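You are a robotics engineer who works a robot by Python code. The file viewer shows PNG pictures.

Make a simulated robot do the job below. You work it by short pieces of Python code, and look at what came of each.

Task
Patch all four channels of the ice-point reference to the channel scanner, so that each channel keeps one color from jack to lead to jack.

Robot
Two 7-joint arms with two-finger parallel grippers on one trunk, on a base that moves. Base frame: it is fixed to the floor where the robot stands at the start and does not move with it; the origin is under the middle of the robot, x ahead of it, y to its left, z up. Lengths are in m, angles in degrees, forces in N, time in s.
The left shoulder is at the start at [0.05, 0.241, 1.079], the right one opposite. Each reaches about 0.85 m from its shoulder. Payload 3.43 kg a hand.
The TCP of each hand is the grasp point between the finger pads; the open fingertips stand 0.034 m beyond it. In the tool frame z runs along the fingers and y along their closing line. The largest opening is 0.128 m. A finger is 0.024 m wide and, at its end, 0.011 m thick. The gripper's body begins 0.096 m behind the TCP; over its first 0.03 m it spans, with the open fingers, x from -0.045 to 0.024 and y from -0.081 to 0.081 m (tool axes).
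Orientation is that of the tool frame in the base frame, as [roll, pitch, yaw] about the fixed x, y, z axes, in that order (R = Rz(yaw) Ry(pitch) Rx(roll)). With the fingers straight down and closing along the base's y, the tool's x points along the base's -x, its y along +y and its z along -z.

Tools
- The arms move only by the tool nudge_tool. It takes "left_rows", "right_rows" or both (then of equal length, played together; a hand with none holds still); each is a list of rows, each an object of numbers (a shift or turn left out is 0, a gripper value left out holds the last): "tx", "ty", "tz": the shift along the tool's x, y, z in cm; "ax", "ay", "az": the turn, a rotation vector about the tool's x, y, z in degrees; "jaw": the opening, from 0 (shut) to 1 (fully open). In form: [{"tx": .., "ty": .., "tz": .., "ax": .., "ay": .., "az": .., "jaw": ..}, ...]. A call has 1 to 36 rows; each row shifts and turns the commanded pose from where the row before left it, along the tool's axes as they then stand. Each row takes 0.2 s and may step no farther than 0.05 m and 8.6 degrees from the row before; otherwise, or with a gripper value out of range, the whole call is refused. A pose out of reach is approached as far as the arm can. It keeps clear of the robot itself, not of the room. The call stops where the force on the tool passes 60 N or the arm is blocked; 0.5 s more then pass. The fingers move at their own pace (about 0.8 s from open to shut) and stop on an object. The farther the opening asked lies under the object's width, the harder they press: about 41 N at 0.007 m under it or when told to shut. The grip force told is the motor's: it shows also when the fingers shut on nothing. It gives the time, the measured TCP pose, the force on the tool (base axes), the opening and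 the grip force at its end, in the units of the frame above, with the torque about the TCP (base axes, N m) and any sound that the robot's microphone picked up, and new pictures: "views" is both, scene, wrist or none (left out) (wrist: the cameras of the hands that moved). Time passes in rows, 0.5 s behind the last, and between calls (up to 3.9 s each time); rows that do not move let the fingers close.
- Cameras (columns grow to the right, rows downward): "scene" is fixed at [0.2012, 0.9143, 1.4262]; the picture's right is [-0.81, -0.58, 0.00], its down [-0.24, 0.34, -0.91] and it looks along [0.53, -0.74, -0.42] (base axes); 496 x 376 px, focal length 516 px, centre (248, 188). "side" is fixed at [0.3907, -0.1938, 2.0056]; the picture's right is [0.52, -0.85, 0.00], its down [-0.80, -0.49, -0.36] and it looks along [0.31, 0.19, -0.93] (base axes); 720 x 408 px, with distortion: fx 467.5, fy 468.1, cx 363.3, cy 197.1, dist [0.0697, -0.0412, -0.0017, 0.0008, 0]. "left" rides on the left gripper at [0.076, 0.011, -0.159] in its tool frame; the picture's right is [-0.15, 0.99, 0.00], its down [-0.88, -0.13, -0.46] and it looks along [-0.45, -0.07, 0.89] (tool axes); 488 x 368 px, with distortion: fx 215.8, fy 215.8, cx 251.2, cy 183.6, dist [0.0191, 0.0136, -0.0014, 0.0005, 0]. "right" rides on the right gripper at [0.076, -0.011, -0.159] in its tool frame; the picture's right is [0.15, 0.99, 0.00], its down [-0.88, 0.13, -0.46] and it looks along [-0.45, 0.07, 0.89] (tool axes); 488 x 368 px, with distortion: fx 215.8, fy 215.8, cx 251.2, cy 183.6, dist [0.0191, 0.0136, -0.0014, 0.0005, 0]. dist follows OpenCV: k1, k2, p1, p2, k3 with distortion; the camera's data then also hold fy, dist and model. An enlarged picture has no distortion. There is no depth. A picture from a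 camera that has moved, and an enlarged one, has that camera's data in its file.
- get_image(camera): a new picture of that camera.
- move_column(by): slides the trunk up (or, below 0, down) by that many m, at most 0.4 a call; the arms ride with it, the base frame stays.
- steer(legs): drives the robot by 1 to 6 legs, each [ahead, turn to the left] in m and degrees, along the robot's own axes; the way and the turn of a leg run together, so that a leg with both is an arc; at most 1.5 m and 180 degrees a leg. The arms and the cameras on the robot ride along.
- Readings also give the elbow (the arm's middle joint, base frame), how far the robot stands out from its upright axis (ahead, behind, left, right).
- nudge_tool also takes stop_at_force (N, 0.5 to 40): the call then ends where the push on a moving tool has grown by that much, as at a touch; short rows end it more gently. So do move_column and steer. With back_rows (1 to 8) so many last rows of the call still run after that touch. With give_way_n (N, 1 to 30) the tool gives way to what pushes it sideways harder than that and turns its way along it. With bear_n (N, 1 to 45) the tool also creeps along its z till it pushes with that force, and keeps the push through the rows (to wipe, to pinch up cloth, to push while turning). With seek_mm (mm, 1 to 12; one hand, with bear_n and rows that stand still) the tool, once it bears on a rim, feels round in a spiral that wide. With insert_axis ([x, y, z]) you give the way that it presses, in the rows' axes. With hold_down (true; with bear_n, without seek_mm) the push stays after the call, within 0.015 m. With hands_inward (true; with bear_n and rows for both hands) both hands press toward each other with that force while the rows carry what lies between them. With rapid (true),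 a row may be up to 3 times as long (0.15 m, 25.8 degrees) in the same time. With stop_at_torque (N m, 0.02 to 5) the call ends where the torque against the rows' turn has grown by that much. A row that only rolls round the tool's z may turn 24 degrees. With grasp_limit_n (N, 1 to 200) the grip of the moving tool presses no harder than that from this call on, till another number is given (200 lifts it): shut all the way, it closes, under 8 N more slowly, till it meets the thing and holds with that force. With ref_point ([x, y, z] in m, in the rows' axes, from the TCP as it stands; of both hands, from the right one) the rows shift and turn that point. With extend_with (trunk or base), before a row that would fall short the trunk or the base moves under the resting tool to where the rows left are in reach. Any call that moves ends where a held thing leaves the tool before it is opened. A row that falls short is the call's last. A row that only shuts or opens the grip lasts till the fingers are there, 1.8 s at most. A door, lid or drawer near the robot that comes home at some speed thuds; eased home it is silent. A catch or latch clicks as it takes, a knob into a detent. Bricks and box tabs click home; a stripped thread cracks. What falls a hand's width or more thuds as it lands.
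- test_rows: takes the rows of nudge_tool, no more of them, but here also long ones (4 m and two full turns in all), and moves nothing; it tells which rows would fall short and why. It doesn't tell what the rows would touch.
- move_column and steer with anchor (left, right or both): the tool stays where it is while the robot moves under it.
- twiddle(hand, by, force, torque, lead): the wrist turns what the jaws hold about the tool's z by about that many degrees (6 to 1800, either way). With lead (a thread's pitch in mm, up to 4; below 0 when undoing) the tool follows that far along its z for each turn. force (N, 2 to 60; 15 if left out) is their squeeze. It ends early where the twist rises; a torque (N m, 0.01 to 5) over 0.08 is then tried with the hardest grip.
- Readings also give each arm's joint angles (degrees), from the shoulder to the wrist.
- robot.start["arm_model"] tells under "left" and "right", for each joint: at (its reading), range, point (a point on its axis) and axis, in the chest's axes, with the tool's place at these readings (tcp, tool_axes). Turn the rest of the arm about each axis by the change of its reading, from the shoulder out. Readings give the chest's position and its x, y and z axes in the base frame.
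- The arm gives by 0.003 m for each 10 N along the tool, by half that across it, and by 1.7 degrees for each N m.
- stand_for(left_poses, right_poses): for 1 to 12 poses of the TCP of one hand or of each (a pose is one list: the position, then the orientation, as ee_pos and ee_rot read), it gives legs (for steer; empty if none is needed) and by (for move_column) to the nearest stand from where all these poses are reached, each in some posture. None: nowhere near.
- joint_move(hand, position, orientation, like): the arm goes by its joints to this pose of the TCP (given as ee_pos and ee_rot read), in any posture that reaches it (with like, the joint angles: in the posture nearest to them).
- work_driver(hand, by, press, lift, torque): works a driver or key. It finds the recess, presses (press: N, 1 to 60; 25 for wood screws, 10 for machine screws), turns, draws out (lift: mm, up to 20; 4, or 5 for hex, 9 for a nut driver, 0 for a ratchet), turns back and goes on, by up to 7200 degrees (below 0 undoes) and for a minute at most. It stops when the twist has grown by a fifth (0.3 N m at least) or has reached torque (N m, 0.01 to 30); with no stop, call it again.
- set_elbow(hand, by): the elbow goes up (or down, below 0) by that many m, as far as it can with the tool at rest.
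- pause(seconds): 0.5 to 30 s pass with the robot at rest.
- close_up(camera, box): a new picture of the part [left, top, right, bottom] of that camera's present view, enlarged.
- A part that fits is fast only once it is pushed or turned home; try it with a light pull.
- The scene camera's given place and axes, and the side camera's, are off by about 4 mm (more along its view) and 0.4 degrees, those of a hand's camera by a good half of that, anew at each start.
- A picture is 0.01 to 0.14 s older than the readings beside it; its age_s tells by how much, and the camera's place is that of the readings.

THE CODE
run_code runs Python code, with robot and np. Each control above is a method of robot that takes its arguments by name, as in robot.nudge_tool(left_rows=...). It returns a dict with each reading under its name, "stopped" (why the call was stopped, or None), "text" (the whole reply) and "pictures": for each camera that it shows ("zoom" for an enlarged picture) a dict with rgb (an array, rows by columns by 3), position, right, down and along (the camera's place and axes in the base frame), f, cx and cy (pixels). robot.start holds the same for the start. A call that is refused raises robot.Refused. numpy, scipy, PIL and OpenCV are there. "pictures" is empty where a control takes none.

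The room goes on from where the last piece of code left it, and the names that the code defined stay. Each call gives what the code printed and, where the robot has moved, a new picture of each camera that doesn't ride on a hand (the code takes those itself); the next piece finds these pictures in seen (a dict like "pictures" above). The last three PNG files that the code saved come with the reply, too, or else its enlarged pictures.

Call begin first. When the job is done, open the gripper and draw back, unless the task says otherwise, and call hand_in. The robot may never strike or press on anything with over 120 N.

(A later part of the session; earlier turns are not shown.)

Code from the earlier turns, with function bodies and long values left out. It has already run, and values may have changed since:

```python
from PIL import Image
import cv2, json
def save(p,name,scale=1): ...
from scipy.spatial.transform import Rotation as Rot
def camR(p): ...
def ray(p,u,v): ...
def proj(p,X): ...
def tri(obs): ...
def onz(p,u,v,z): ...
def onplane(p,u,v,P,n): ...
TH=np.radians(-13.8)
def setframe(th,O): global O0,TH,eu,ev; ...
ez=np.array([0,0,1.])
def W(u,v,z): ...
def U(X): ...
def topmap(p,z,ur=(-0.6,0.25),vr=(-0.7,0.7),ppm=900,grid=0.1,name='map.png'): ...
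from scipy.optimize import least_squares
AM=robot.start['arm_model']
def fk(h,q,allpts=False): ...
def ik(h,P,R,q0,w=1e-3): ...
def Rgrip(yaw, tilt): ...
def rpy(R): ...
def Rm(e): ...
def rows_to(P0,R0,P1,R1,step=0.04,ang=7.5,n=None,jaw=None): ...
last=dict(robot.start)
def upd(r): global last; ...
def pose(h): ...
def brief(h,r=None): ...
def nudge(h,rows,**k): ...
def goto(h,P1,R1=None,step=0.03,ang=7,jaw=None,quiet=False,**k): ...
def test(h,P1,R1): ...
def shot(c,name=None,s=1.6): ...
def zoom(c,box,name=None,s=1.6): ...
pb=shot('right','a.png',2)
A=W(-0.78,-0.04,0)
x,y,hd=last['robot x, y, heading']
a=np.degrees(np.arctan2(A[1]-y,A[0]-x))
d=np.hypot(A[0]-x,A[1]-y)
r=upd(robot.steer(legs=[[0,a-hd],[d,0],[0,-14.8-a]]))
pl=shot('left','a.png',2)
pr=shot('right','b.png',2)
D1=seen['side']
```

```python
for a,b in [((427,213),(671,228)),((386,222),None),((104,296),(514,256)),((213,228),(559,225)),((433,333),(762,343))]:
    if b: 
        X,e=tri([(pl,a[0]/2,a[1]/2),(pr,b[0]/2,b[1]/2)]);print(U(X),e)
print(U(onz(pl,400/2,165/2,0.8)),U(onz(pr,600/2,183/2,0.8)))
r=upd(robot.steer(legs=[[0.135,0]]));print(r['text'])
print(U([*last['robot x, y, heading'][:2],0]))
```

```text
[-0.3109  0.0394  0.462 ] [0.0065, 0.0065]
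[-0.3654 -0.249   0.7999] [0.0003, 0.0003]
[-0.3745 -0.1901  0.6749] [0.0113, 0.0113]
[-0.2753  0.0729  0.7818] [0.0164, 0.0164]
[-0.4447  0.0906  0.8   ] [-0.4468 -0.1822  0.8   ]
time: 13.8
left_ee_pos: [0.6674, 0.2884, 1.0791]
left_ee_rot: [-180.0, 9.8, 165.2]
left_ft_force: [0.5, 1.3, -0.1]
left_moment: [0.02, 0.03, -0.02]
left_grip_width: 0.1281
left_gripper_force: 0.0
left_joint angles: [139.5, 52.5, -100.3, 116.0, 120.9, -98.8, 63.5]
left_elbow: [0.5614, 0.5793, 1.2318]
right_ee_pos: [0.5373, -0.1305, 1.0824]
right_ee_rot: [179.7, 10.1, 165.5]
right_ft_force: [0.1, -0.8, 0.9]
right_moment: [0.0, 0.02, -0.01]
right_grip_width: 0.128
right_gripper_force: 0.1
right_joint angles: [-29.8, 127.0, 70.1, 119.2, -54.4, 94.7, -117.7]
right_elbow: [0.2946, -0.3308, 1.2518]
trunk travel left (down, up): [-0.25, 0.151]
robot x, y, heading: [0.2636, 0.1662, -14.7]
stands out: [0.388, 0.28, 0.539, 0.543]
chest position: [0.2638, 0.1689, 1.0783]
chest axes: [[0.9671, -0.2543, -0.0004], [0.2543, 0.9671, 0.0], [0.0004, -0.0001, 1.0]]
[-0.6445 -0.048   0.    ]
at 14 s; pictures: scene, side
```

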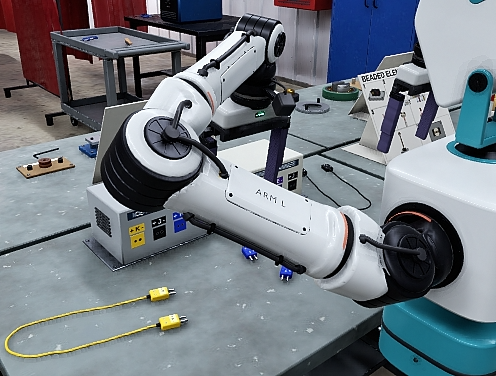

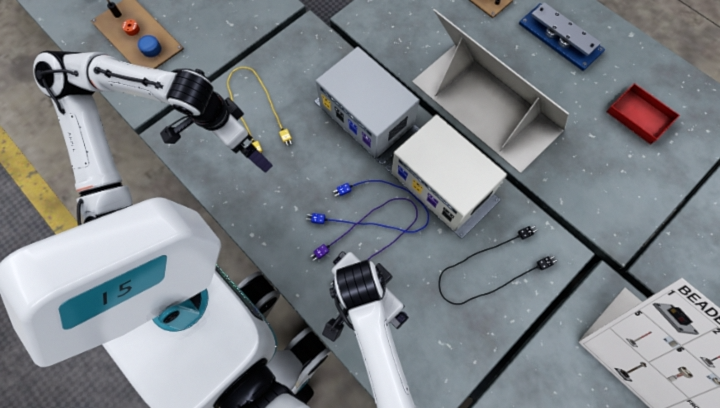

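```python
def RG(yaw,tilt): return Rgrip(yaw+np.degrees(TH),tilt)
def yt(R):
    y=R[:,1]; yaw=np.degrees(np.arctan2(-y[0],y[1])); f=np.array([np.cos(np.radians(yaw)),np.sin(np.radians(yaw)),0])
    return (yaw-np.degrees(TH)+180)%360-180, np.degrees(np.arctan2(R[:,2]@f,-R[2,2]))
TIP=0.034
def tcp_from_tip(u,v,z,yaw,tilt):
    R=RG(yaw,tilt);return W(u,v,z)-TIP*R[:,2],R
def tipstate(h,near=0):
    P,R=pose(h);t=U(P+TIP*R[:,2]);y,tl=yt(R);y=y+360*np.round((near-y)/360);return np.r_[t,y,tl]
def path_rows(P0,R0,s0,wps,step=0.03,ang=7):
    # waypoints: (u,v,z of fingertip centre, yaw, tilt)
    rows=[];P,R=P0,R0;s=np.array(s0,float);idx=[]
    for w in wps:
        w=np.array(w,float);d=w-s
        N=max(1,int(np.ceil(np.linalg.norm(d[:3])/step)),int(np.ceil(np.hypot(d[3],d[4])/ang)))
        for i in range(1,N+1):
            P1,R1=tcp_from_tip(*(s+d*i/N));rows+=rows_to(P,R,P1,R1,n=1);P,R=P1,R1
        s=w;idx.append(len(rows))
    return rows,idx
def tpath(h,wps,near=0):
    P,R=pose(h);rows,idx=path_rows(P,R,tipstate(h,near),wps,0.2,35)
    print(h,idx,robot.test_rows(**{h+'_rows':rows})['text'])
print(tipstate('left'),tipstate('right'))
T=25
tpath('left',[(-0.135,0.027,0.92,168,T),(-0.135,0.027,0.807,168,T),(-0.135,0.027,0.87,168,T),(-0.08,-0.07,0.86,0,T),(-0.02,-0.07,0.86,0,T)])
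tpath('left',[(-0.24,0.017,0.92,128,T),(-0.24,0.017,0.807,128,T),(-0.24,0.017,0.87,128,T),(-0.08,0.122,0.86,0,T),(-0.02,0.122,0.86,0,T)])
tpath('left',[(-0.30,-0.057,0.92,180,T),(-0.30,-0.057,0.807,180,T),(-0.30,-0.057,0.87,180,T),(-0.08,0.07,0.86,0,T),(-0.02,0.07,0.86,0,T)])
tpath('left',[(-0.135,0.27,0.92,-103,T),(-0.135,0.27,0.807,-103,T),(-0.135,0.27,0.87,-103,T),(-0.08,0.23,0.86,0,T),(-0.02,0.23,0.86,0,T)])
tpath('left',[(-0.22,0.30,0.92,-103,T),(-0.22,0.30,0.807,-103,T),(-0.22,0.30,0.87,-103,T),(-0.08,-0.124,0.86,0,T),(-0.02,-0.124,0.86,0,T)])
tpath('right',[(-0.313,-0.147,0.92,-182,T),(-0.313,-0.147,0.807,-182,T),(-0.313,-0.147,0.87,-182,T),(-0.08,-0.178,0.86,0,T),(-0.02,-0.178,0.86,0,T)])
tpath('right',[(0.125,-0.405,0.92,-15,T),(0.125,-0.405,0.807,-15,T),(0.125,-0.405,0.87,-15,T),(-0.15,-0.3,0.87,0,T),(-0.08,0.176,0.86,0,T),(-0.02,0.176,0.86,0,T)])
tpath('right',[(0.10,-0.49,0.92,-15,35),(0.10,-0.49,0.807,-15,35),(0.10,-0.49,0.87,-15,35),(-0.08,-0.232,0.86,0,35),(-0.02,-0.232,0.86,0,35)])
```

```text
[-0.2795  0.1733  1.0456  0.      9.8   ] [-0.2981 -0.2648  1.0489  0.3526 10.1003]
left [5, 6, 7, 12, 13] left hand would fall short: row 5, 6, 7, 8, 9, 10, 11, 12, 13 (row 5: joint 3, 7 at its end (1 is at the shoulder); short by 0.038 m and 27.0 degrees; another posture of the arm reaches the last pose; with extend_with the robot looks for a place from which the rows are in reach)
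left [4, 5, 6, 10, 11] left hand would fall short: row 5, 6 (row 5: the arm would meet the robot's body; short by 0.107 m and 0.0 degrees; another posture of the arm reaches the last pose; with extend_with the robot looks for a place from which the rows are in reach)
left [6, 7, 8, 14, 15] left hand would fall short: row 5, 6, 7, 8, 9, 10, 11, 12 (row 5: joint 5, 7 at its end (1 is at the shoulder); short by 0.032 m and 24.0 degrees; another posture of the arm reaches the last pose; with extend_with the robot looks for a place from which the rows are in reach)
left [3, 4, 5, 8, 9] every row is in reach
left [3, 4, 5, 8, 9] every row is in reach
right [6, 7, 8, 14, 15] right hand would fall short: row 3, 4, 5, 6, 7, 8, 9, 10, 11, 12, 13, 14, 15 (row 3: joint 2 at its end (1 is at the shoulder); short by 0.017 m and 15.0 degrees; another posture of the arm reaches the last pose; with extend_with the robot looks for a place from which the rows are in reach)
right [3, 4, 5, 7, 10, 11] right hand would fall short: row 3, 4, 5, 6, 8, 9, 10, 11 (row 3: joint 1, 2 at its end (1 is at the shoulder); short by 0.086 m and 4.0 degrees; no clear posture reaches the last pose from here; it does with the tool turned by [13.0, -25.0, 9.0] degrees about the base axes; with extend_with the robot looks for a place from which the rows are in reach)
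right [3, 4, 5, 7, 8] right hand would fall short: row 4, 5 (row 4: joint 1, 2 at its end (1 is at the shoulder); short by 0.072 m and 0.0 degrees; another posture of the arm reaches the last pose; with extend_with the robot looks for a place from which the rows are in reach)
at 14 s; pictures: scene, side
```

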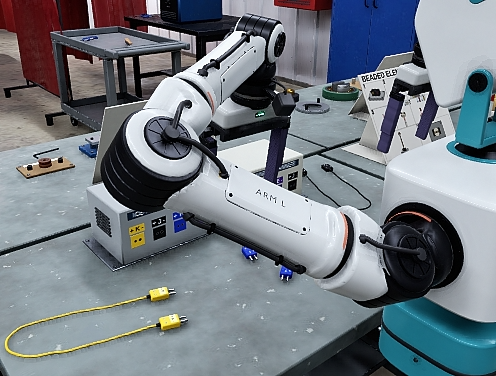

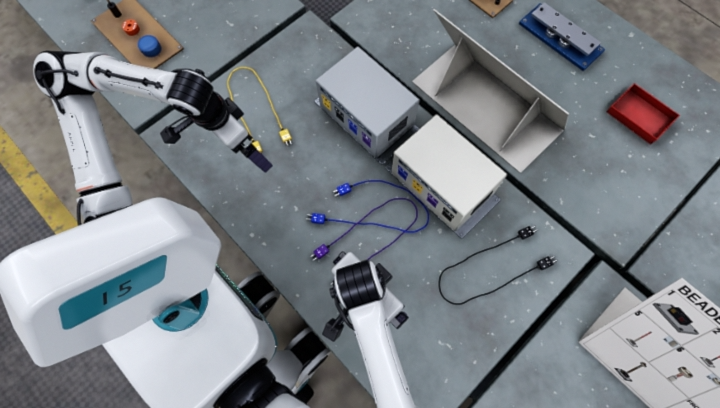

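```python
def axes0(h):
    m=AM[h];R=np.eye(3);out=[]
    for i in range(7):
        a=np.array(m['axis'][i]);a/=np.linalg.norm(a);out.append(R@a)
        R=R@Rot.from_rotvec(a*np.radians(-m['at'][i])).as_matrix()
    return np.round(out,2)
print(axes0('left'),axes0('right'))
```

```text
[[ 0. -1.  0.]
 [ 1.  0. -0.]
 [ 0.  0.  1.]
 [-0. -1. -0.]
 [ 0. -0.  1.]
 [-0. -1. -0.]
 [ 0. -0.  1.]] [[ 0. -1.  0.]
 [-1.  0. -0.]
 [-0. -0. -1.]
 [-0. -1. -0.]
 [ 0.  0. -1.]
 [ 0. -1. -0.]
 [ 0.  0. -1.]]
at 14 s; pictures: none, as the robot has not moved
```

```python
import warnings;warnings.filterwarnings('ignore')
def Ry(a): return Rot.from_euler('y',a).as_matrix()
def aik(h,P,R,sw):
    # P,R in chest axes; sw: swivel deg (0 elbow down, 90 out, 180 up). returns dict branch->q
    s=1 if h=='left' else -1
    Sh=np.array([0.05,s*0.2412,0]);Wc=P-0.236*R[:,2];d=Wc-Sh;L=np.linalg.norm(d)
    a=np.array([0.02,0,-0.31]);b=np.array([-0.02,0,-0.30]);la,lb=np.linalg.norm(a),np.linalg.norm(b)
    c=(L*L-la*la-lb*lb)/(2*la*lb)
    if abs(c)>1:return {}
    q4=np.arccos(c)+np.arctan2(.02,.31)+np.arctan2(.02,.30)
    R4=Ry(-q4);w0=a+R4@b;n0=w0/L;e0=a-(a@n0)*n0;e0/=np.linalg.norm(e0)
    n=d/L;dn=-ez+n[2]*n;dn/=np.linalg.norm(dn);out=s*np.cross(n,dn)
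    e=dn*np.cos(np.radians(sw))+out*np.sin(np.radians(sw))
    Rs=np.array([n,e,np.cross(n,e)]).T@np.array([n0,e0,np.cross(n0,e0)])
    A,B,C=Rot.from_matrix(Rs).as_euler('YXZ',degrees=True)
    Rw=(Rs@R4).T@R@np.diag([-1,1,-1.])
    E,F,G=Rot.from_matrix(Rw).as_euler('ZYZ',degrees=True)
    wr=lambda x:(x+180)%360-180
    res={}
    for i,(a1,b1,c1) in enumerate([(A,B,C),(A+180,180-B if s*B>0 else -180-B,C+180)]):
        for j,(e1,f1,g1) in enumerate([(E,F,G),(E+180,-F,G+180)]):
            res[(i,j)]=np.array([wr(-a1),s*b1,wr(s*c1),np.degrees(q4),wr(s*e1),-f1,wr(s*g1)])
    return res
RG_=np.array(AM['left']['range'])
def margin(q): return float(np.min(np.minimum(q-RG_[:,0],RG_[:,1]-q)))
def tochest(P,R,dz=0):
    C=np.array(last['chest position'])+dz*ez;A=np.array(last['chest axes']);return A@(P-C),A@R
q=aik('left',*tochest(*pose('left')),120);print(q,last['left_joint angles'])
def survey(h,st,dz=0):
    P,R=tochest(*tcp_from_tip(*st),dz);out={}
    for sw in range(0,181,10):
        for k,q in aik(h,P,R,sw).items():
            if margin(q)>3: out.setdefault(k,[]).append((sw,q))
    print(h,st,dz)
    for k,l in out.items():
        sw,q=max(l,key=lambda x:margin(x[1]));print('   ',k,[x[0] for x in l],'best',sw,np.round(q))
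for dz in [0,0.12]:
  for st in [(-0.135,0.027,0.807,168,T),(-0.24,0.017,0.807,128,T),(-0.30,-0.057,0.807,180,T),(-0.02,-0.07,0.86,0,T),(-0.02,0.12,0.86,0,T),(-0.135,0.27,0.807,-103,T)]: survey('left',st,dz)
  for st in [(-0.135,0.027,0.807,168,T),(-0.30,-0.057,0.807,180,T),(-0.313,-0.147,0.807,-182,T),(-0.02,-0.178,0.86,0,T),(-0.02,0.07,0.86,0,T),(0.1,-0.49,0.807,-15,35)]: survey('right',st,dz)
```

```text
{(0, 0): array([ 163.1464,   45.1028, -129.6331,  115.9605,  131.1611,  -84.5234,   53.3012]), (0, 1): array([ 163.1464,   45.1028, -129.6331,  115.9605,  -48.8389,   84.5234, -126.6988]), (1, 0): array([-16.8536, 134.8972,  50.3669, 115.9605, 131.1611, -84.5234,  53.3012]), (1, 1): array([ -16.8536,  134.8972,   50.3669,  115.9605,  -48.8389,   84.5234, -126.6988])} [139.5, 52.5, -100.3, 116.0, 120.9, -98.8, 63.5]
left (-0.135, 0.027, 0.807, 168, 25) 0
    (0, 0) [90, 100, 110, 120, 130, 140] best 120 [  94.   -8. -119.   25.  127. -105. -162.]
    (0, 1) [90, 100, 110, 120, 130, 140] best 130 [  96.   -9. -129.   25.  -44.  103.   17.]
left (-0.24, 0.017, 0.807, 128, 25) 0
    (0, 0) [90, 100, 110, 120, 130] best 100 [  94.    5. -100.   76.  104. -105. -161.]
    (0, 1) [90, 100, 110, 120, 130, 140, 150] best 120 [ 105.    1. -117.   76.  -61.   93.   15.]
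left (-0.3, -0.057, 0.807, 180, 25) 0
    (0, 0) [70, 80, 90, 100, 110, 120, 130, 140] best 110 [ 101.    7. -109.   83.  127.  -83. -112.]
    (0, 1) [70, 80, 90, 100, 110, 120, 130, 140, 150] best 110 [ 101.    7. -109.   83.  -53.   83.   68.]
left (-0.02, -0.07, 0.86, 0, 25) 0
    (0, 0) [20, 30, 40, 50, 60, 70, 80, 90, 100, 110, 120, 130, 140, 150] best 90 [ 92.   2. -89.  66.  69. -81.  65.]
    (0, 1) [40, 50, 60, 70, 80, 90, 100, 110, 120, 130, 140, 150] best 90 [  92.    2.  -89.   66. -111.   81. -115.]
left (-0.02, 0.12, 0.86, 0, 25) 0
    (0, 0) [20, 30, 40, 50, 60, 70, 80, 90, 100, 110, 120, 130, 140] best 100 [ 101.   33. -101.   88.   78.  -71.   58.]
    (0, 1) [30, 40, 50, 60, 70, 80, 90, 100, 110, 120, 130, 140] best 100 [ 101.   33. -101.   88. -102.   71. -122.]
left (-0.135, 0.27, 0.807, -103, 25) 0
    (0, 0) [50, 60, 70, 80, 90, 100, 110, 120] best 100 [  96.   55. -105.   71.  122.  -82.  -92.]
    (0, 1) [50, 60, 70, 80, 90, 100, 110, 120] best 100 [  96.   55. -105.   71.  -58.   82.   88.]
    (1, 0) [130, 140] best 140 [ -59.  140.   23.   71.  160.  -67. -110.]
    (1, 1) [130, 140] best 140 [-59. 140.  23.  71. -20.  67.  70.]
right (-0.135, 0.027, 0.807, 168, 25) 0
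right (-0.3, -0.057, 0.807, 180, 25) 0
    (0, 0) [70, 80, 90, 100, 110, 120, 130, 140] best 110 [ 101.   11. -109.   87.  126.  -82. -112.]
    (0, 1) [70, 80, 90, 100, 110, 120, 130, 140, 150] best 110 [ 101.   11. -109.   87.  -54.   82.   68.]
right (-0.313, -0.147, 0.807, -182, 25) 0
    (0, 0) [70, 80, 90, 100, 110, 120, 130, 140] best 110 [ 104.   27. -113.  101.  124.  -81. -114.]
    (0, 1) [70, 80, 90, 100, 110, 120, 130, 140] best 110 [ 104.   27. -113.  101.  -56.   81.   66.]
right (-0.02, -0.178, 0.86, 0, 25) 0
    (0, 0) [20, 30, 40, 50, 60, 70, 80, 90, 100, 110, 120, 130, 140] best 100 [ 100.   28. -100.   86.   78.  -72.   61.]
    (0, 1) [30, 40, 50, 60, 70, 80, 90, 100, 110, 120, 130, 140] best 100 [ 100.   28. -100.   86. -102.   72. -119.]
right (-0.02, 0.07, 0.86, 0, 25) 0
    (0, 0) [60, 70, 80, 90, 100, 110, 120] best 90 [ 93. -17. -88.  42.  69. -80.  61.]
    (0, 1) [60, 70, 80, 90, 100, 110, 120] best 90 [  93.  -17.  -88.   42. -111.   80. -119.]
right (0.1, -0.49, 0.807, -15, 35) 0
    (0, 0) [0, 10, 20, 30, 40, 50, 60, 70, 80, 90, 100, 110, 120, 130] best 50 [ 66.  34. -40.  49.  40. -68.  19.]
    (0, 1) [30, 40, 50, 60, 70, 80, 90, 100, 110, 120, 130] best 110 [  94.   39. -113.   49.  -92.   46. -149.]
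left (-0.135, 0.027, 0.807, 168, 25) 0.12
left (-0.24, 0.017, 0.807, 128, 25) 0.12
    (0, 0) [80, 90, 100, 110, 120, 130] best 90 [  77.    3.  -99.   69.   88. -101. -163.]
    (0, 1) [80, 90, 100, 110, 120, 130, 140] best 110 [  87.   -1. -115.   69.  -76.   89.   15.]
left (-0.3, -0.057, 0.807, 180, 25) 0.12
    (0, 0) [50, 60, 70, 80, 90, 100, 110, 120, 130, 140] best 90 [  77.    7.  -99.   77.  103.  -86. -112.]
    (0, 1) [50, 60, 70, 80, 90, 100, 110, 120, 130, 140] best 90 [ 77.   7. -99.  77. -77.  86.  68.]
left (-0.02, -0.07, 0.86, 0, 25) 0.12
    (0, 0) [10, 20, 30, 40, 50, 60, 70, 80, 90, 100, 110, 120, 130, 140] best 80 [ 76.   1. -86.  63.  54. -75.  65.]
    (0, 1) [40, 50, 60, 70, 80, 90, 100, 110, 120, 130, 140] best 80 [  76.    1.  -86.   63. -126.   75. -115.]
left (-0.02, 0.12, 0.86, 0, 25) 0.12
    (0, 0) [0, 10, 20, 30, 40, 50, 60, 70, 80, 90, 100, 110, 120, 130] best 90 [ 80.  32. -92.  85.  61. -68.  59.]
    (0, 1) [30, 40, 50, 60, 70, 80, 90, 100, 110, 120, 130] best 90 [  80.   32.  -92.   85. -119.   68. -121.]
left (-0.135, 0.27, 0.807, -103, 25) 0.12
    (0, 0) [30, 40, 50, 60, 70, 80, 90, 100, 110, 120, 130] best 100 [ 77.  51. -96.  63. 116. -73. -98.]
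    (0, 1) [30, 40, 50, 60, 70, 80, 90, 100, 110, 120, 130] best 100 [ 77.  51. -96.  63. -64.  73.  82.]
right (-0.135, 0.027, 0.807, 168, 25) 0.12
right (-0.3, -0.057, 0.807, 180, 25) 0.12
    (0, 0) [50, 60, 70, 80, 90, 100, 110, 120, 130, 140] best 100 [  83.   10. -107.   81.  110.  -79. -114.]
    (0, 1) [50, 60, 70, 80, 90, 100, 110, 120, 130, 140] best 100 [  83.   10. -107.   81.  -70.   79.   66.]
right (-0.313, -0.147, 0.807, -182, 25) 0.12
    (0, 0) [60, 70, 80, 90, 100, 110, 120, 130, 140] best 100 [  83.   27. -108.   95.  106.  -79. -114.]
    (0, 1) [60, 70, 80, 90, 100, 110, 120, 130, 140] best 100 [  83.   27. -108.   95.  -74.   79.   66.]
right (-0.02, -0.178, 0.86, 0, 25) 0.12
    (0, 0) [0, 10, 20, 30, 40, 50, 60, 70, 80, 90, 100, 110, 120, 130, 140] best 90 [ 80.  28. -93.  83.  60. -69.  62.]
    (0, 1) [40, 50, 60, 70, 80, 90, 100, 110, 120, 130, 140] best 90 [  80.   28.  -93.   83. -120.   69. -118.]
right (-0.02, 0.07, 0.86, 0, 25) 0.12
    (0, 0) [60, 70, 80, 90, 100] best 80 [ 78. -18. -87.  38.  56. -72.  61.]
    (0, 1) [60, 70, 80, 90, 100] best 80 [  78.  -18.  -87.   38. -124.   72. -119.]
right (0.1, -0.49, 0.807, -15, 35) 0.12
    (0, 0) [0, 10, 20, 30, 40, 50, 60, 70, 80, 90, 100, 110, 120, 130, 140] best 0 [ 55.  14.   9.  35.   1. -56.  -2.]
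    (0, 1) [40, 50, 60, 70, 80, 90, 100, 110, 120, 130, 140] best 110 [  78.   33. -107.   35.  -92.   35. -153.]
at 14 s; pictures: none, as the robot has not moved
```

```python
def jmove(h,st,br,sw=90):
    P,R=tcp_from_tip(*st);q=aik(h,*tochest(P,R),sw)[br];print('aim',np.round(q),margin(q))
    r=upd(robot.joint_move(hand=h,position=[float(x) for x in P],orientation=[float(x) for x in rpy(R)],like=[float(x) for x in q]));brief(h,r);return r
try:
    r=jmove('right',(-0.26,-0.33,1.0,-20,20),(0,1),100)
except robot.Refused as e: print('REF',e)
try:
    r=jmove('left',(-0.26,0.22,1.0,20,20),(0,1),100);print(r['text'])
except robot.Refused as e: print('REF',e)
```

```text
aim [ 148.   62. -116.  128.  -74.   93. -100.] 16.102724701025977
right t 19.9 P [ 0.5544 -0.1986  1.0312] U [-0.2702 -0.3264  1.0312] rpy [179.9, 20.0, 145.3] F [-0.1, 0.0, -0.3] M [0.02, 0.03, 0.0] w 0.128 0.0 q [142.2, 63.2, -109.4, 127.8, -75.2, 95.6, -99.2] 
aim [ 141.   60. -108.  128.  -74.   95.  -96.] 16.172150826985103
left t 25.4 P [0.6925 0.3252 1.0318] U [-0.2705  0.2153  1.0318] rpy [180.0, 19.6, -174.9] F [0.7, -0.7, 0.1] M [-0.02, 0.01, 0.03] w 0.1281 0.1 q [137.9, 59.8, -104.5, 127.4, -74.5, 96.1, -95.7] 
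time: 25.4
left_ee_pos: [0.6925, 0.3252, 1.0318]
left_ee_rot: [180.0, 19.6, -174.9]
left_ft_force: [0.7, -0.7, 0.1]
left_moment: [-0.02, 0.01, 0.03]
left_grip_width: 0.1281
left_gripper_force: 0.1
left_joint angles: [137.9, 59.8, -104.5, 127.4, -74.5, 96.1, -95.7]
left_elbow: [0.5538, 0.6093, 1.2047]
right_ee_pos: [0.5543, -0.1986, 1.0313]
right_ee_rot: [179.9, 20.0, 145.3]
right_ft_force: [0.4, -0.4, -0.7]
right_moment: [0.0, 0.03, 0.04]
right_grip_width: 0.128
right_gripper_force: 0.1
right_joint angles: [142.2, 63.2, -109.3, 127.7, -75.1, 95.6, -99.3]
right_elbow: [0.2834, -0.3625, 1.1986]
trunk travel left (down, up): [-0.25, 0.151]
robot x, y, heading: [0.2631, 0.171, -15.0]
stands out: [0.421, 0.28, 0.562, 0.574]
chest position: [0.2628, 0.1699, 1.0787]
chest axes: [[0.9671, -0.2543, 0.0], [0.2543, 0.9671, 0.0], [0.0, 0.0, 1.0]]
at 25 s; pictures: scene, side
```

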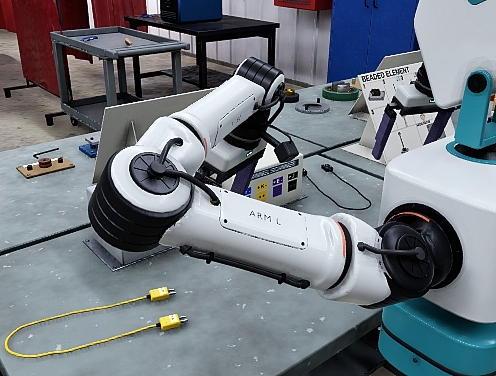

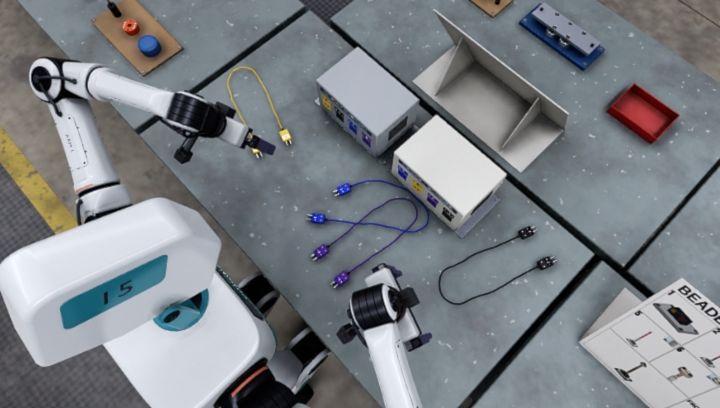

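```python
T=20
tpath('left',[(-0.135,0.027,0.92,168,T),(-0.135,0.027,0.807,168,T),(-0.135,0.027,0.87,168,T),(-0.08,-0.07,0.86,0,T),(-0.02,-0.07,0.86,0,T)])
tpath('left',[(-0.24,0.017,0.92,128,T),(-0.24,0.017,0.807,128,T),(-0.24,0.017,0.87,128,T),(-0.08,0.122,0.86,0,T),(-0.02,0.122,0.86,0,T)])
tpath('left',[(-0.30,-0.057,0.92,180,T),(-0.30,-0.057,0.807,180,T),(-0.30,-0.057,0.87,180,T),(-0.08,0.07,0.86,0,T),(-0.02,0.07,0.86,0,T)])
tpath('right',[(-0.313,-0.147,0.92,-182,T),(-0.313,-0.147,0.807,-182,T),(-0.313,-0.147,0.87,-182,T),(-0.08,-0.178,0.86,0,T),(-0.02,-0.178,0.86,0,T)])
tpath('right',[(0.10,-0.49,0.92,-15,35),(0.10,-0.49,0.807,-15,35),(0.10,-0.49,0.87,-15,35),(-0.08,-0.232,0.86,0,35),(-0.02,-0.232,0.86,0,35)])
YAW={'left':20,'right':-20}
def go(h,wps,step=0.025,ang=6.5,jaw=None,quiet=False,fix=0,**k):
    if np.ndim(wps)==1: wps=[wps]
    P,R=pose(h);rows,idx=path_rows(P,R,tipstate(h,YAW[h]),wps,step,ang)
    if jaw is not None: rows[0]['jaw']=float(jaw)
    for i in range(0,len(rows),36):
        r=nudge(h,rows[i:i+36],**k)
        bad=r['stopped'] or 'out of reach' in r['text']
        if bad:
            print('!!',r['stopped'],[l for l in r['text'].split('\n') if 'reach' in l]);break
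    YAW[h]=tipstate(h,wps[-1][3])[3]
    if not bad:
        for i in range(fix):
            P,R=pose(h);P1,R1=tcp_from_tip(*wps[-1]);r=nudge(h,rows_to(P,R,P1,R1))
    if not quiet: st(h)
    return r
def st(h):
    P,R=pose(h);roll=np.degrees(np.arcsin(R[2,1]))
    print(h,'t',last['time'],'tip',tipstate(h,YAW[h]),'roll %.1f'%roll,'F',(np.array(last[h+'_ft_force'])@np.array([eu,ev,ez]).T).round(1),'M',last[h+'_moment'],'w',last[h+'_grip_width'],last[h+'_gripper_force'],'q',np.round(last[h+'_joint angles']))
go('left',(-0.07,0.15,0.88,0,25))
v1=shot('left','a.png',2)
```

```text
left [5, 6, 7, 12, 13] every row is in reach
left [4, 5, 6, 10, 11] every row is in reach
left [5, 6, 7, 13, 14] every row is in reach
right [5, 6, 7, 13, 14] every row is in reach
right [3, 4, 5, 7, 8] every row is in reach
left t 27.9 tip [-0.0703  0.1498  0.8796  0.0431 25.5001] roll 0.1 F [-0.9 -0.8 -0.7] M [0.05, 0.02, 0.04] w 0.1281 0.1 q [ 112.   41. -111.  102.  -98.   68. -117.]
at 28 s; pictures: scene, side, a.png
```

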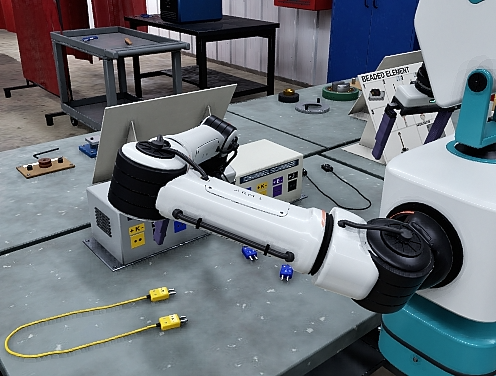

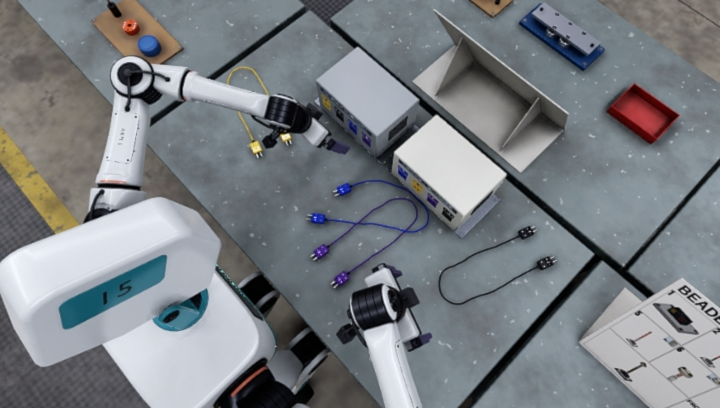

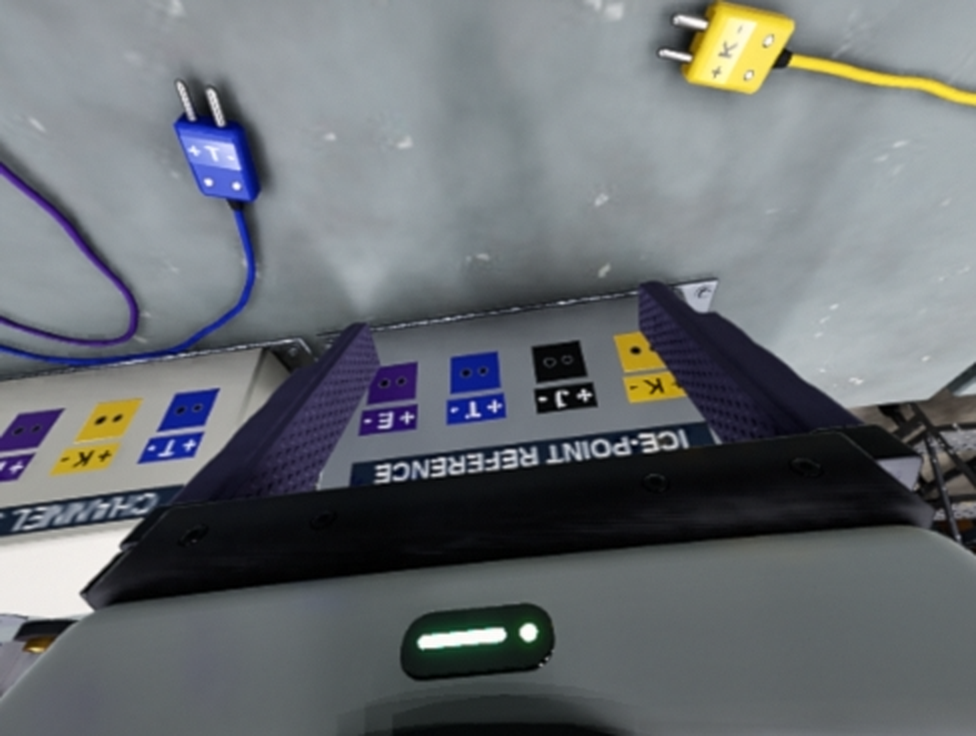

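```python
def rect(p,P0,ax,ay,w,hh,ppm):
    # image centred on P0; ax = picture right, ay = picture up
    Wd,H=int(w*ppm),int(hh*ppm)
    xx,yy=np.meshgrid((np.arange(Wd)-Wd/2)/ppm,-(np.arange(H)-H/2)/ppm)
    X=P0+xx[...,None]*ax+yy[...,None]*ay
    c=(X-p['position'])@camR(p);x=c[...,0]/c[...,2];y=c[...,1]/c[...,2]
    if p.get('dist') is not None:
        k1,k2,p1,p2,k3=p['dist'];r2=x*x+y*y;f=1+k1*r2+k2*r2*r2+k3*r2**3
        x,y=x*f+2*p1*x*y+p2*(r2+2*x*x),y*f+p1*(r2+2*y*y)+2*p2*x*y
    return cv2.remap(p['rgb'].astype(np.uint8),(p['f']*x+p['cx']).astype(np.float32),(p.get('fy',p['f'])*y+p['cy']).astype(np.float32),cv2.INTER_CUBIC)
def zoomat(c,X,ref,half=41):
    u,v=proj(ref,X)[0];H,Wd=ref['rgb'].shape[:2];hv=half*H/Wd
    u=np.clip(u,half,Wd-half-1);v=np.clip(v,hv,H-hv-1)
    return zoom(c,[u-half,v-hv,u+half,v+hv])
JV=dict(iK=0.229,iJ=0.176,iT=0.122,iE=0.069,sT=-0.07,sK=-0.124,sE=-0.178,sJ=-0.232)
z=zoomat('left',W(0,0.149,0.858),v1,45);save(z,'a.png',2)
Image.fromarray(rect(z,W(0,0.149,0.858),-ev,ez,0.11,0.07,9000)).save('b.png')
zb=zoomat('left',W(-0.135,0.027,0.81),v1,55);
Image.fromarray(rect(zb,W(-0.135,0.027,0.813),-ev,eu,0.08,0.08,10000)).save('c.png')
print({k:(v if k!='rgb' else v.shape) for k,v in z.items()})
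```

```text
{'position': array([0.7252, 0.2599, 1.02  ]), 'right': array([0.3802, 0.9225, 0.0659]), 'down': array([ 0.5453, -0.2812,  0.7897]), 'along': array([ 0.7471, -0.2643, -0.6099]), 'f': 1171.1, 'cx': 213.2, 'cy': 157.4, 'age_s': 0.046, 'rgb': (372, 488, 3)}
at 28 s; pictures: a.png, b.png, c.png
```

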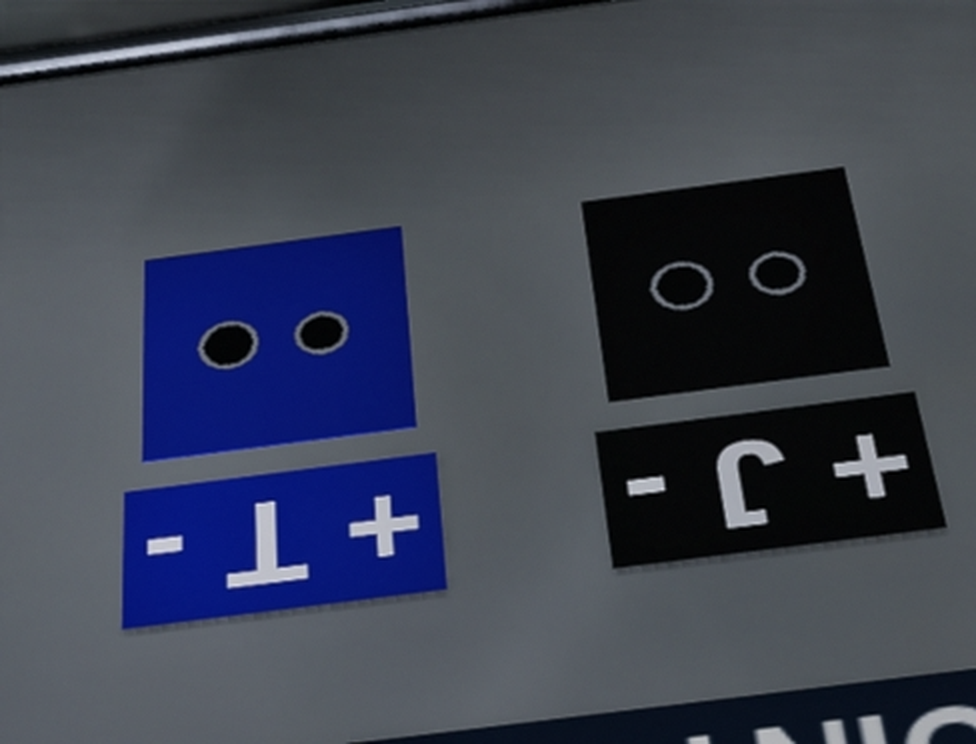

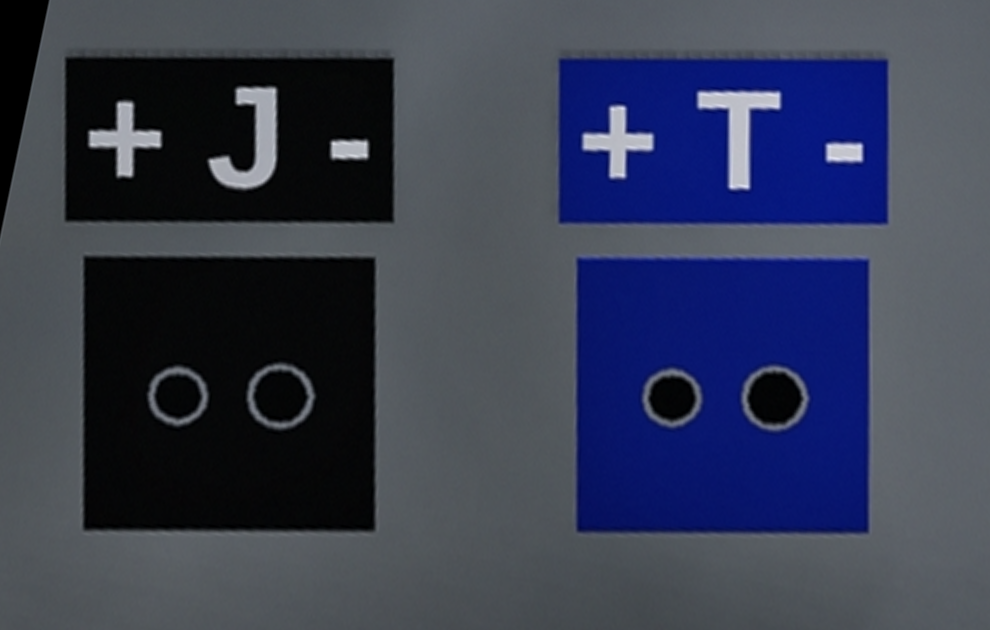

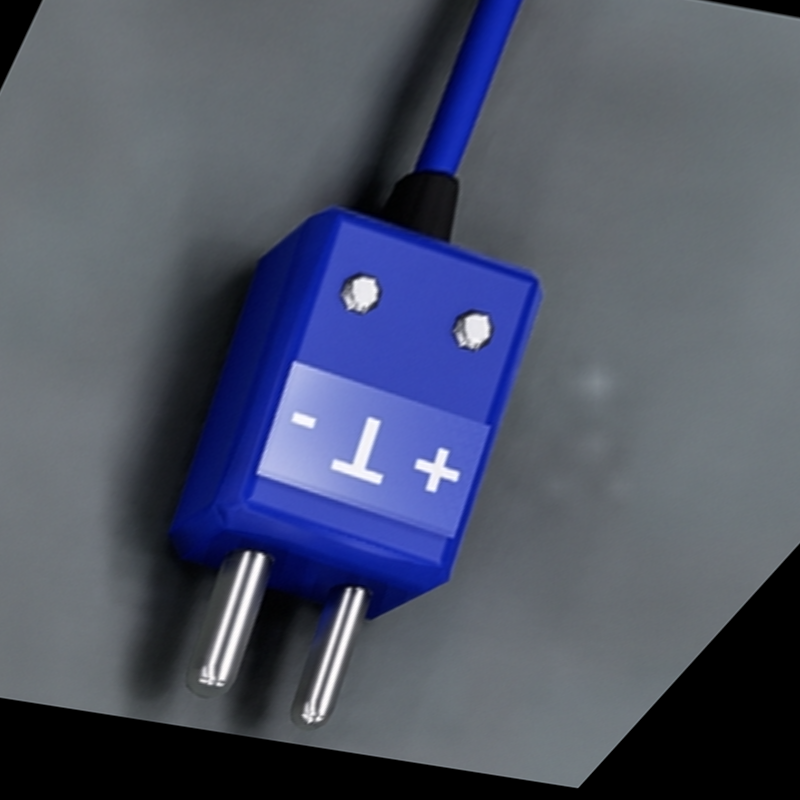

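```python
PPM=8000
def ring_template():
    w,hh=int(0.024*PPM),int(0.012*PPM);xx,yy=np.meshgrid((np.arange(w)-w/2)/PPM,(np.arange(hh)-hh/2)/PPM);t=np.zeros((hh,w),np.float32)
    for x0,r0 in[(-0.00557,0.00245),(0.00557,0.00285)]:
        rr=np.hypot(xx-x0,yy);t+=np.exp(-((rr-r0-0.0003)/0.0003)**2)-0.6*(rr<r0-0.0001)*(rr>r0-0.001)
    return t.astype(np.float32)
RT=ring_template()
def find_jack(p,X0,win=0.04):
    im=rect(p,X0,-ev,ez,win,win*0.75,PPM);g=im.min(2).astype(np.float32)
    m=cv2.matchTemplate(g,RT,cv2.TM_CCOEFF_NORMED);_,s,_,l=cv2.minMaxLoc(m)
    cx,cy=l[0]+RT.shape[1]/2,l[1]+RT.shape[0]/2
    X=X0-ev*(cx-im.shape[1]/2)/PPM-ez*(cy-im.shape[0]/2)/PPM
    im=im.copy();cv2.drawMarker(im,(int(cx),int(cy)),(255,0,0),cv2.MARKER_CROSS,20,1)
    return X,s,im
JV=dict(iK=0.231,iJ=0.177,iT=0.123,iE=0.069,sT=-0.069,sK=-0.123,sE=-0.177,sJ=-0.231)
J0={k:W(0,v,0.855) for k,v in JV.items()}
OBS=[]
def lite(p): return {k:v for k,v in p.items() if k!='rgb'}
def observe(h,names):
    ref=shot(h);tiles=[]
    for n in names:
        u,v=proj(ref,J0[n])[0]
        if not(25<u<463 and 20<v<260):continue
        z=zoomat(h,J0[n],ref);X,s,im=find_jack(z,J0[n]);
        cv2.putText(im,'%s %.2f'%(n,s),(3,20),0,0.7,(255,255,0),2);tiles.append(cv2.resize(im,(160,120)))
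        OBS.append(dict(h=h,n=n,p=lite(z),uv=proj(z,X)[0],s=s,t=last['time'],pose=pose(h)))
    return tiles
def sheet(rows,name):
    w=max(len(r) for r in rows);sh=rows[0][0].shape
    Image.fromarray(np.vstack([np.hstack(r+[np.zeros(sh,np.uint8)]*(w-len(r))) for r in rows])).save(name)
rows=[]
for s_ in [(-0.07,0.15,0.88,0,25),(-0.05,0.205,0.87,0,20),(-0.06,0.17,0.88,30,35),(-0.06,0.13,0.88,-25,35),(-0.05,0.095,0.87,0,20),(-0.06,0.04,0.90,0,45),(-0.06,-0.02,0.88,-25,25),(-0.05,-0.095,0.87,0,20),(-0.12,-0.07,0.88,15,40)]:
    go('left',s_);rows.append(observe('left',list(JV)))
sheet(rows,'a.png')
```

```text
left t 28.5 tip [-0.0689  0.1513  0.8802  0.1419 24.8001] roll 0.1 F [ 0.2 -0.5  0.3] M [0.0, 0.06, 0.01] w 0.1281 0.1 q [ 112.   41. -110.  101.  -97.   69. -118.]
left t 29.5 tip [-0.0483  0.2033  0.8686 -0.1016 19.8005] roll -0.3 F [ 0.1 -0.4 -0.4] M [-0.01, 0.01, -0.04] w 0.1281 0.0 q [ 109.   44. -110.   91.  -90.   70. -133.]
left t 31.1 tip [-0.0607  0.1713  0.8839 30.2575 35.1001] roll 0.1 F [0.4 0.4 0.5] M [-0.02, -0.01, 0.01] w 0.1281 0.1 q [ 113.   32. -115.  102. -109.   80.  -78.]
left t 33.3 tip [ -0.061    0.1325   0.8793 -25.3711  34.9011] roll 0.3 F [-0.6  1.2  0.1] M [-0.03, 0.01, -0.01] w 0.1281 0.1 q [ 112.   50. -114.  107.  -99.   50. -143.]
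left t 34.8 tip [-0.049   0.0924  0.8701  0.0655 20.2001] roll -0.1 F [ 0.7 -0.2  0. ] M [0.02, -0.02, 0.02] w 0.1281 0.0 q [ 112.   28. -113.   88.  -88.   68. -120.]
left t 36.1 tip [-0.0613  0.041   0.8989  0.1    44.8   ] roll 0.0 F [-0.1 -0.3  0.3] M [0.05, -0.01, 0.03] w 0.1281 0.1 q [ 117.   24. -118.  111. -121.   65.  -82.]
left t 37.7 tip [ -0.0607  -0.0187   0.8805 -24.9852  25.2002] roll -0.2 F [ 0.7 -0.5  0.5] M [-0.02, 0.04, 0.0] w 0.1281 0.1 q [ 111.   20. -111.   88.  -87.   59. -136.]
left t 39.1 tip [-0.0491 -0.0951  0.8671 -0.0342 20.0001] roll -0.1 F [-0.4  0.6 -0.7] M [0.02, -0.01, 0.0] w 0.1281 0.1 q [ 108.   -4. -111.   63.  -82.   71. -114.]
left t 40.4 tip [-0.1184 -0.0701  0.8823 15.     40.3   ] roll -0.0 F [-1.1  0.7 -0.8] M [0.01, 0.0, 0.0] w 0.1281 0.1 q [ 123.   -7. -120.   96.  -97.   71.  -63.]
at 40 s; pictures: scene, side, a.png
```

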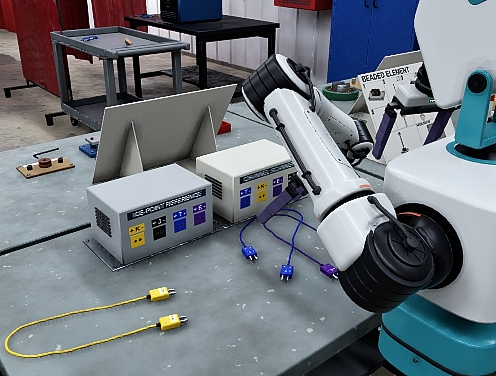

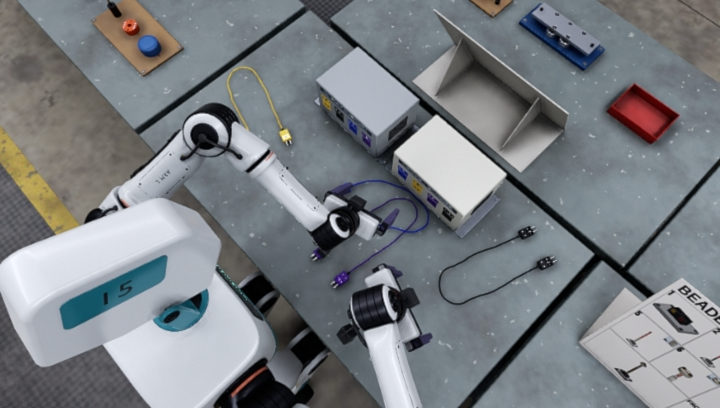

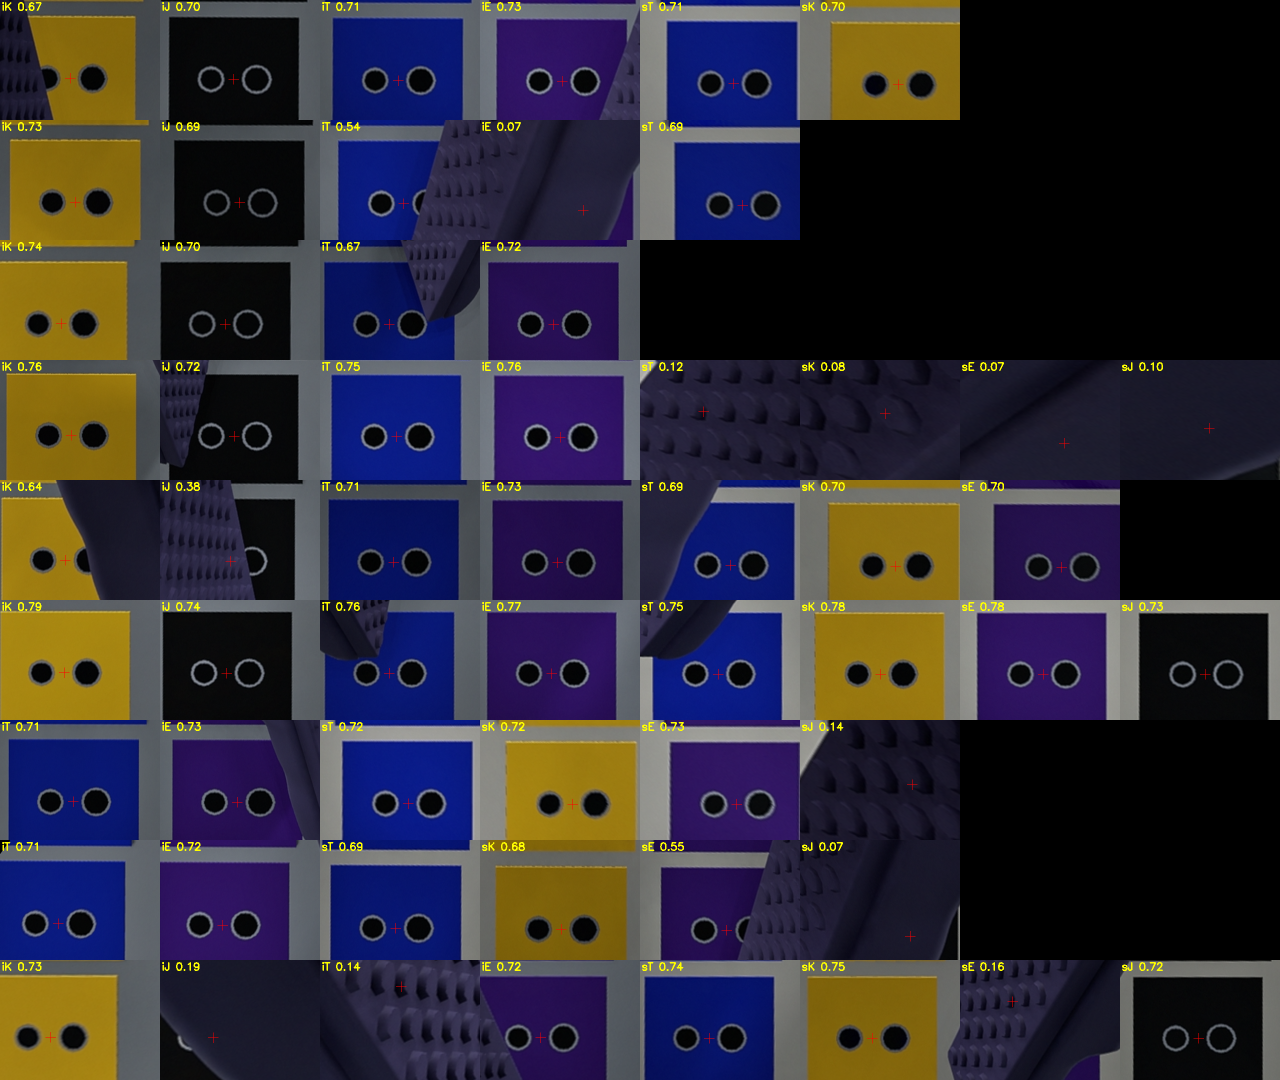

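```python
go('left',[(-0.15,0.1,0.95,0,25),(-0.2,0.28,0.98,10,25)])
rows=[]
for s_ in [(-0.10,-0.22,0.92,0,25),(-0.05,-0.205,0.87,0,20),(-0.06,-0.17,0.88,-30,35),(-0.06,-0.13,0.88,25,35),(-0.05,-0.095,0.87,0,20),(-0.06,-0.04,0.90,0,45),(-0.06,-0.02,0.88,25,25),(-0.07,-0.15,0.88,0,35)]:
    go('right',s_);rows.append(observe('right',list(JV)))
sheet(rows,'a.png')
def corr(p,c):
    q=dict(p);Rc=camR(p);R2=Rc@Rot.from_rotvec(c[3:]).as_matrix()
    q['position']=np.array(p['position'])+Rc@c[:3];q['right'],q['down'],q['along']=R2.T;return q
names=list(JV)
def jpos(x):
    u0,v0,z0,th,pitch,u1,v1_,z1=x[12:20];d=-np.sin(th)*eu+np.cos(th)*ev
    out={}
    for i,n in enumerate(names[:4]): out[n]=W(u0,v0,z0)+d*pitch*(1.5-i)
    for i,n in enumerate(names[4:]): out[n]=W(u1,v1_,z1)+d*pitch*(1.5-i)
    return out
good=[o for o in OBS if o['s']>0.6]
def res(x):
    J=jpos(x);r=[]
    for o in good:
        c=x[:6] if o['h']=='left' else x[6:12];p=corr(o['p'],c)
        e=(proj(p,J[o['n']])[0]-o['uv'])/p['f']*np.linalg.norm(J[o['n']]-p['position'])*1000;r+=list(e/0.4)
    return np.r_[r,x[0:3]/0.002,x[3:6]/0.004,x[6:9]/0.002,x[9:12]/0.004]
x0=np.r_[np.zeros(12),0,0.15,0.852,0,0.054,0,-0.15,0.852]
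s=least_squares(res,x0,x_scale=0.001);x=s.x;print(x[:6],x[6:12],x[12:],np.degrees(x[15]));print('rms mm',np.sqrt(np.mean(s.fun[:-12]**2))*0.4)
print('sd',np.sqrt(np.diag(np.linalg.inv(s.jac.T@s.jac)))*1000)
E=s.fun[:-12].reshape(-1,2)*0.4
for t in sorted(set(o['t'] for o in good)):
    i=[k for k,o in enumerate(good) if o['t']==t];print(t,good[i[0]]['h'],E[i].mean(0).round(2),E[i].std(0).round(2))
```

```text
left t 44.0 tip [-0.2026  0.2775  0.9803  9.7    24.7   ] roll 0.0 F [-0.2  0.  -0.6] M [0.02, 0.0, 0.04] w 0.1281 0.2 q [ 144.   69. -121.  124.  -85.   85. -120.]
right t 46.3 tip [-0.0995 -0.2192  0.9182 -0.1424 25.1001] roll -0.1 F [ 0.  -0.5 -0.1] M [0.0, 0.0, 0.0] w 0.128 0.0 q [ 121.   39. -113.  106.  -91.   70. -113.]
right t 47.4 tip [-0.0495 -0.2069  0.8732  0.1681 19.9002] roll 0.2 F [-0.6  0.5  0. ] M [0.02, -0.03, 0.0] w 0.128 0.2 q [ 113.   31. -114.   89.  -87.   67. -123.]
right t 48.9 tip [ -0.0627  -0.171    0.8791 -30.4421  35.4001] roll 0.1 F [-0.2  1.1 -1.2] M [-0.01, 0.01, -0.04] w 0.128 0.1 q [ 116.   15. -118.   94. -101.   78.  -70.]
right t 51.1 tip [-0.0569 -0.1298  0.8787 25.4    34.8   ] roll -0.0 F [ 0.2 -0.3 -0.3] M [-0.01, -0.01, 0.01] w 0.128 0.1 q [ 114.   34. -117.  103. -100.   48. -129.]
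right t 52.5 tip [-0.0513 -0.093   0.8683 -0.3    19.8   ] roll 0.0 F [-0.2 -0.7 -0.2] M [0.01, 0.01, 0.02] w 0.128 0.1 q [ 112.   13. -114.   80.  -83.   67. -114.]
right t 53.7 tip [-0.0582 -0.0411  0.9013 -0.2712 45.4001] roll -0.1 F [ 0.5  1.  -0.1] M [0.01, -0.02, -0.01] w 0.128 0.1 q [ 121.    5. -121.  100. -112.   62.  -76.]
right t 55.0 tip [-0.0608 -0.0195  0.8788 25.5469 24.3022] roll 0.5 F [ 1.3 -0.6  0.8] M [0.02, 0.0, 0.02] w 0.128 0.0 q [ 112.   10. -113.   82.  -82.   58. -135.]
right t 56.7 tip [-0.0715 -0.1518  0.8831  0.1415 35.8001] roll -0.1 F [-0.6 -1.  -0.1] M [0.02, -0.04, -0.01] w 0.128 0.1 q [ 123.   24. -125.  108. -106.   57.  -91.]
[-0.0013  0.0018 -0.0019  0.0008 -0.0023  0.0004] [-0.0038  0.002  -0.0018  0.0034  0.0035  0.0009] [-0.0041  0.1497  0.8548 -0.002   0.0539 -0.0052 -0.1507  0.8547] -0.11524917818489781
rms mm 0.7994409163009333
sd [0.3722 0.4838 0.2421 1.6171 0.8381 0.4776 0.4043 0.5558 0.261  1.8979 1.0498 0.6491 0.224  0.2778 0.3614 0.9573 0.0441 0.1953 0.2769 0.3674]
28.5 left [ 0.5  -0.16] [0.29 0.2 ]
29.5 left [ 0.76 -0.4 ] [0.27 0.16]
31.1 left [-0.14  0.78] [0.04 0.07]
33.3 left [-0.9   0.51] [0.39 0.02]
34.8 left [ 0.2  -0.37] [0.19 0.16]
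36.1 left [-0.74 -0.28] [0.34 0.07]
37.7 left [ 0.6  -0.05] [0.24 0.05]
39.1 left [ 0.72 -0.03] [0.24 0.18]
40.4 left [-0.51  0.51] [0.17 0.15]
46.3 right [1.9  0.22] [0.09 0.09]
47.4 right [-0.94  0.29] [0.09 0.1 ]
48.9 right [1.12 0.53] [0.14 0.28]
51.1 right [ 0.11 -0.3 ] [0.06 0.04]
52.5 right [-1.59 -1.65] [0.49 0.42]
53.7 right [0.68 0.56] [0.7  0.08]
55.0 right [-0.3   0.27] [0.29 0.23]
56.7 right [-1.35  0.19] [0.73 0.16]
at 57 s; pictures: scene, side, a.png
```

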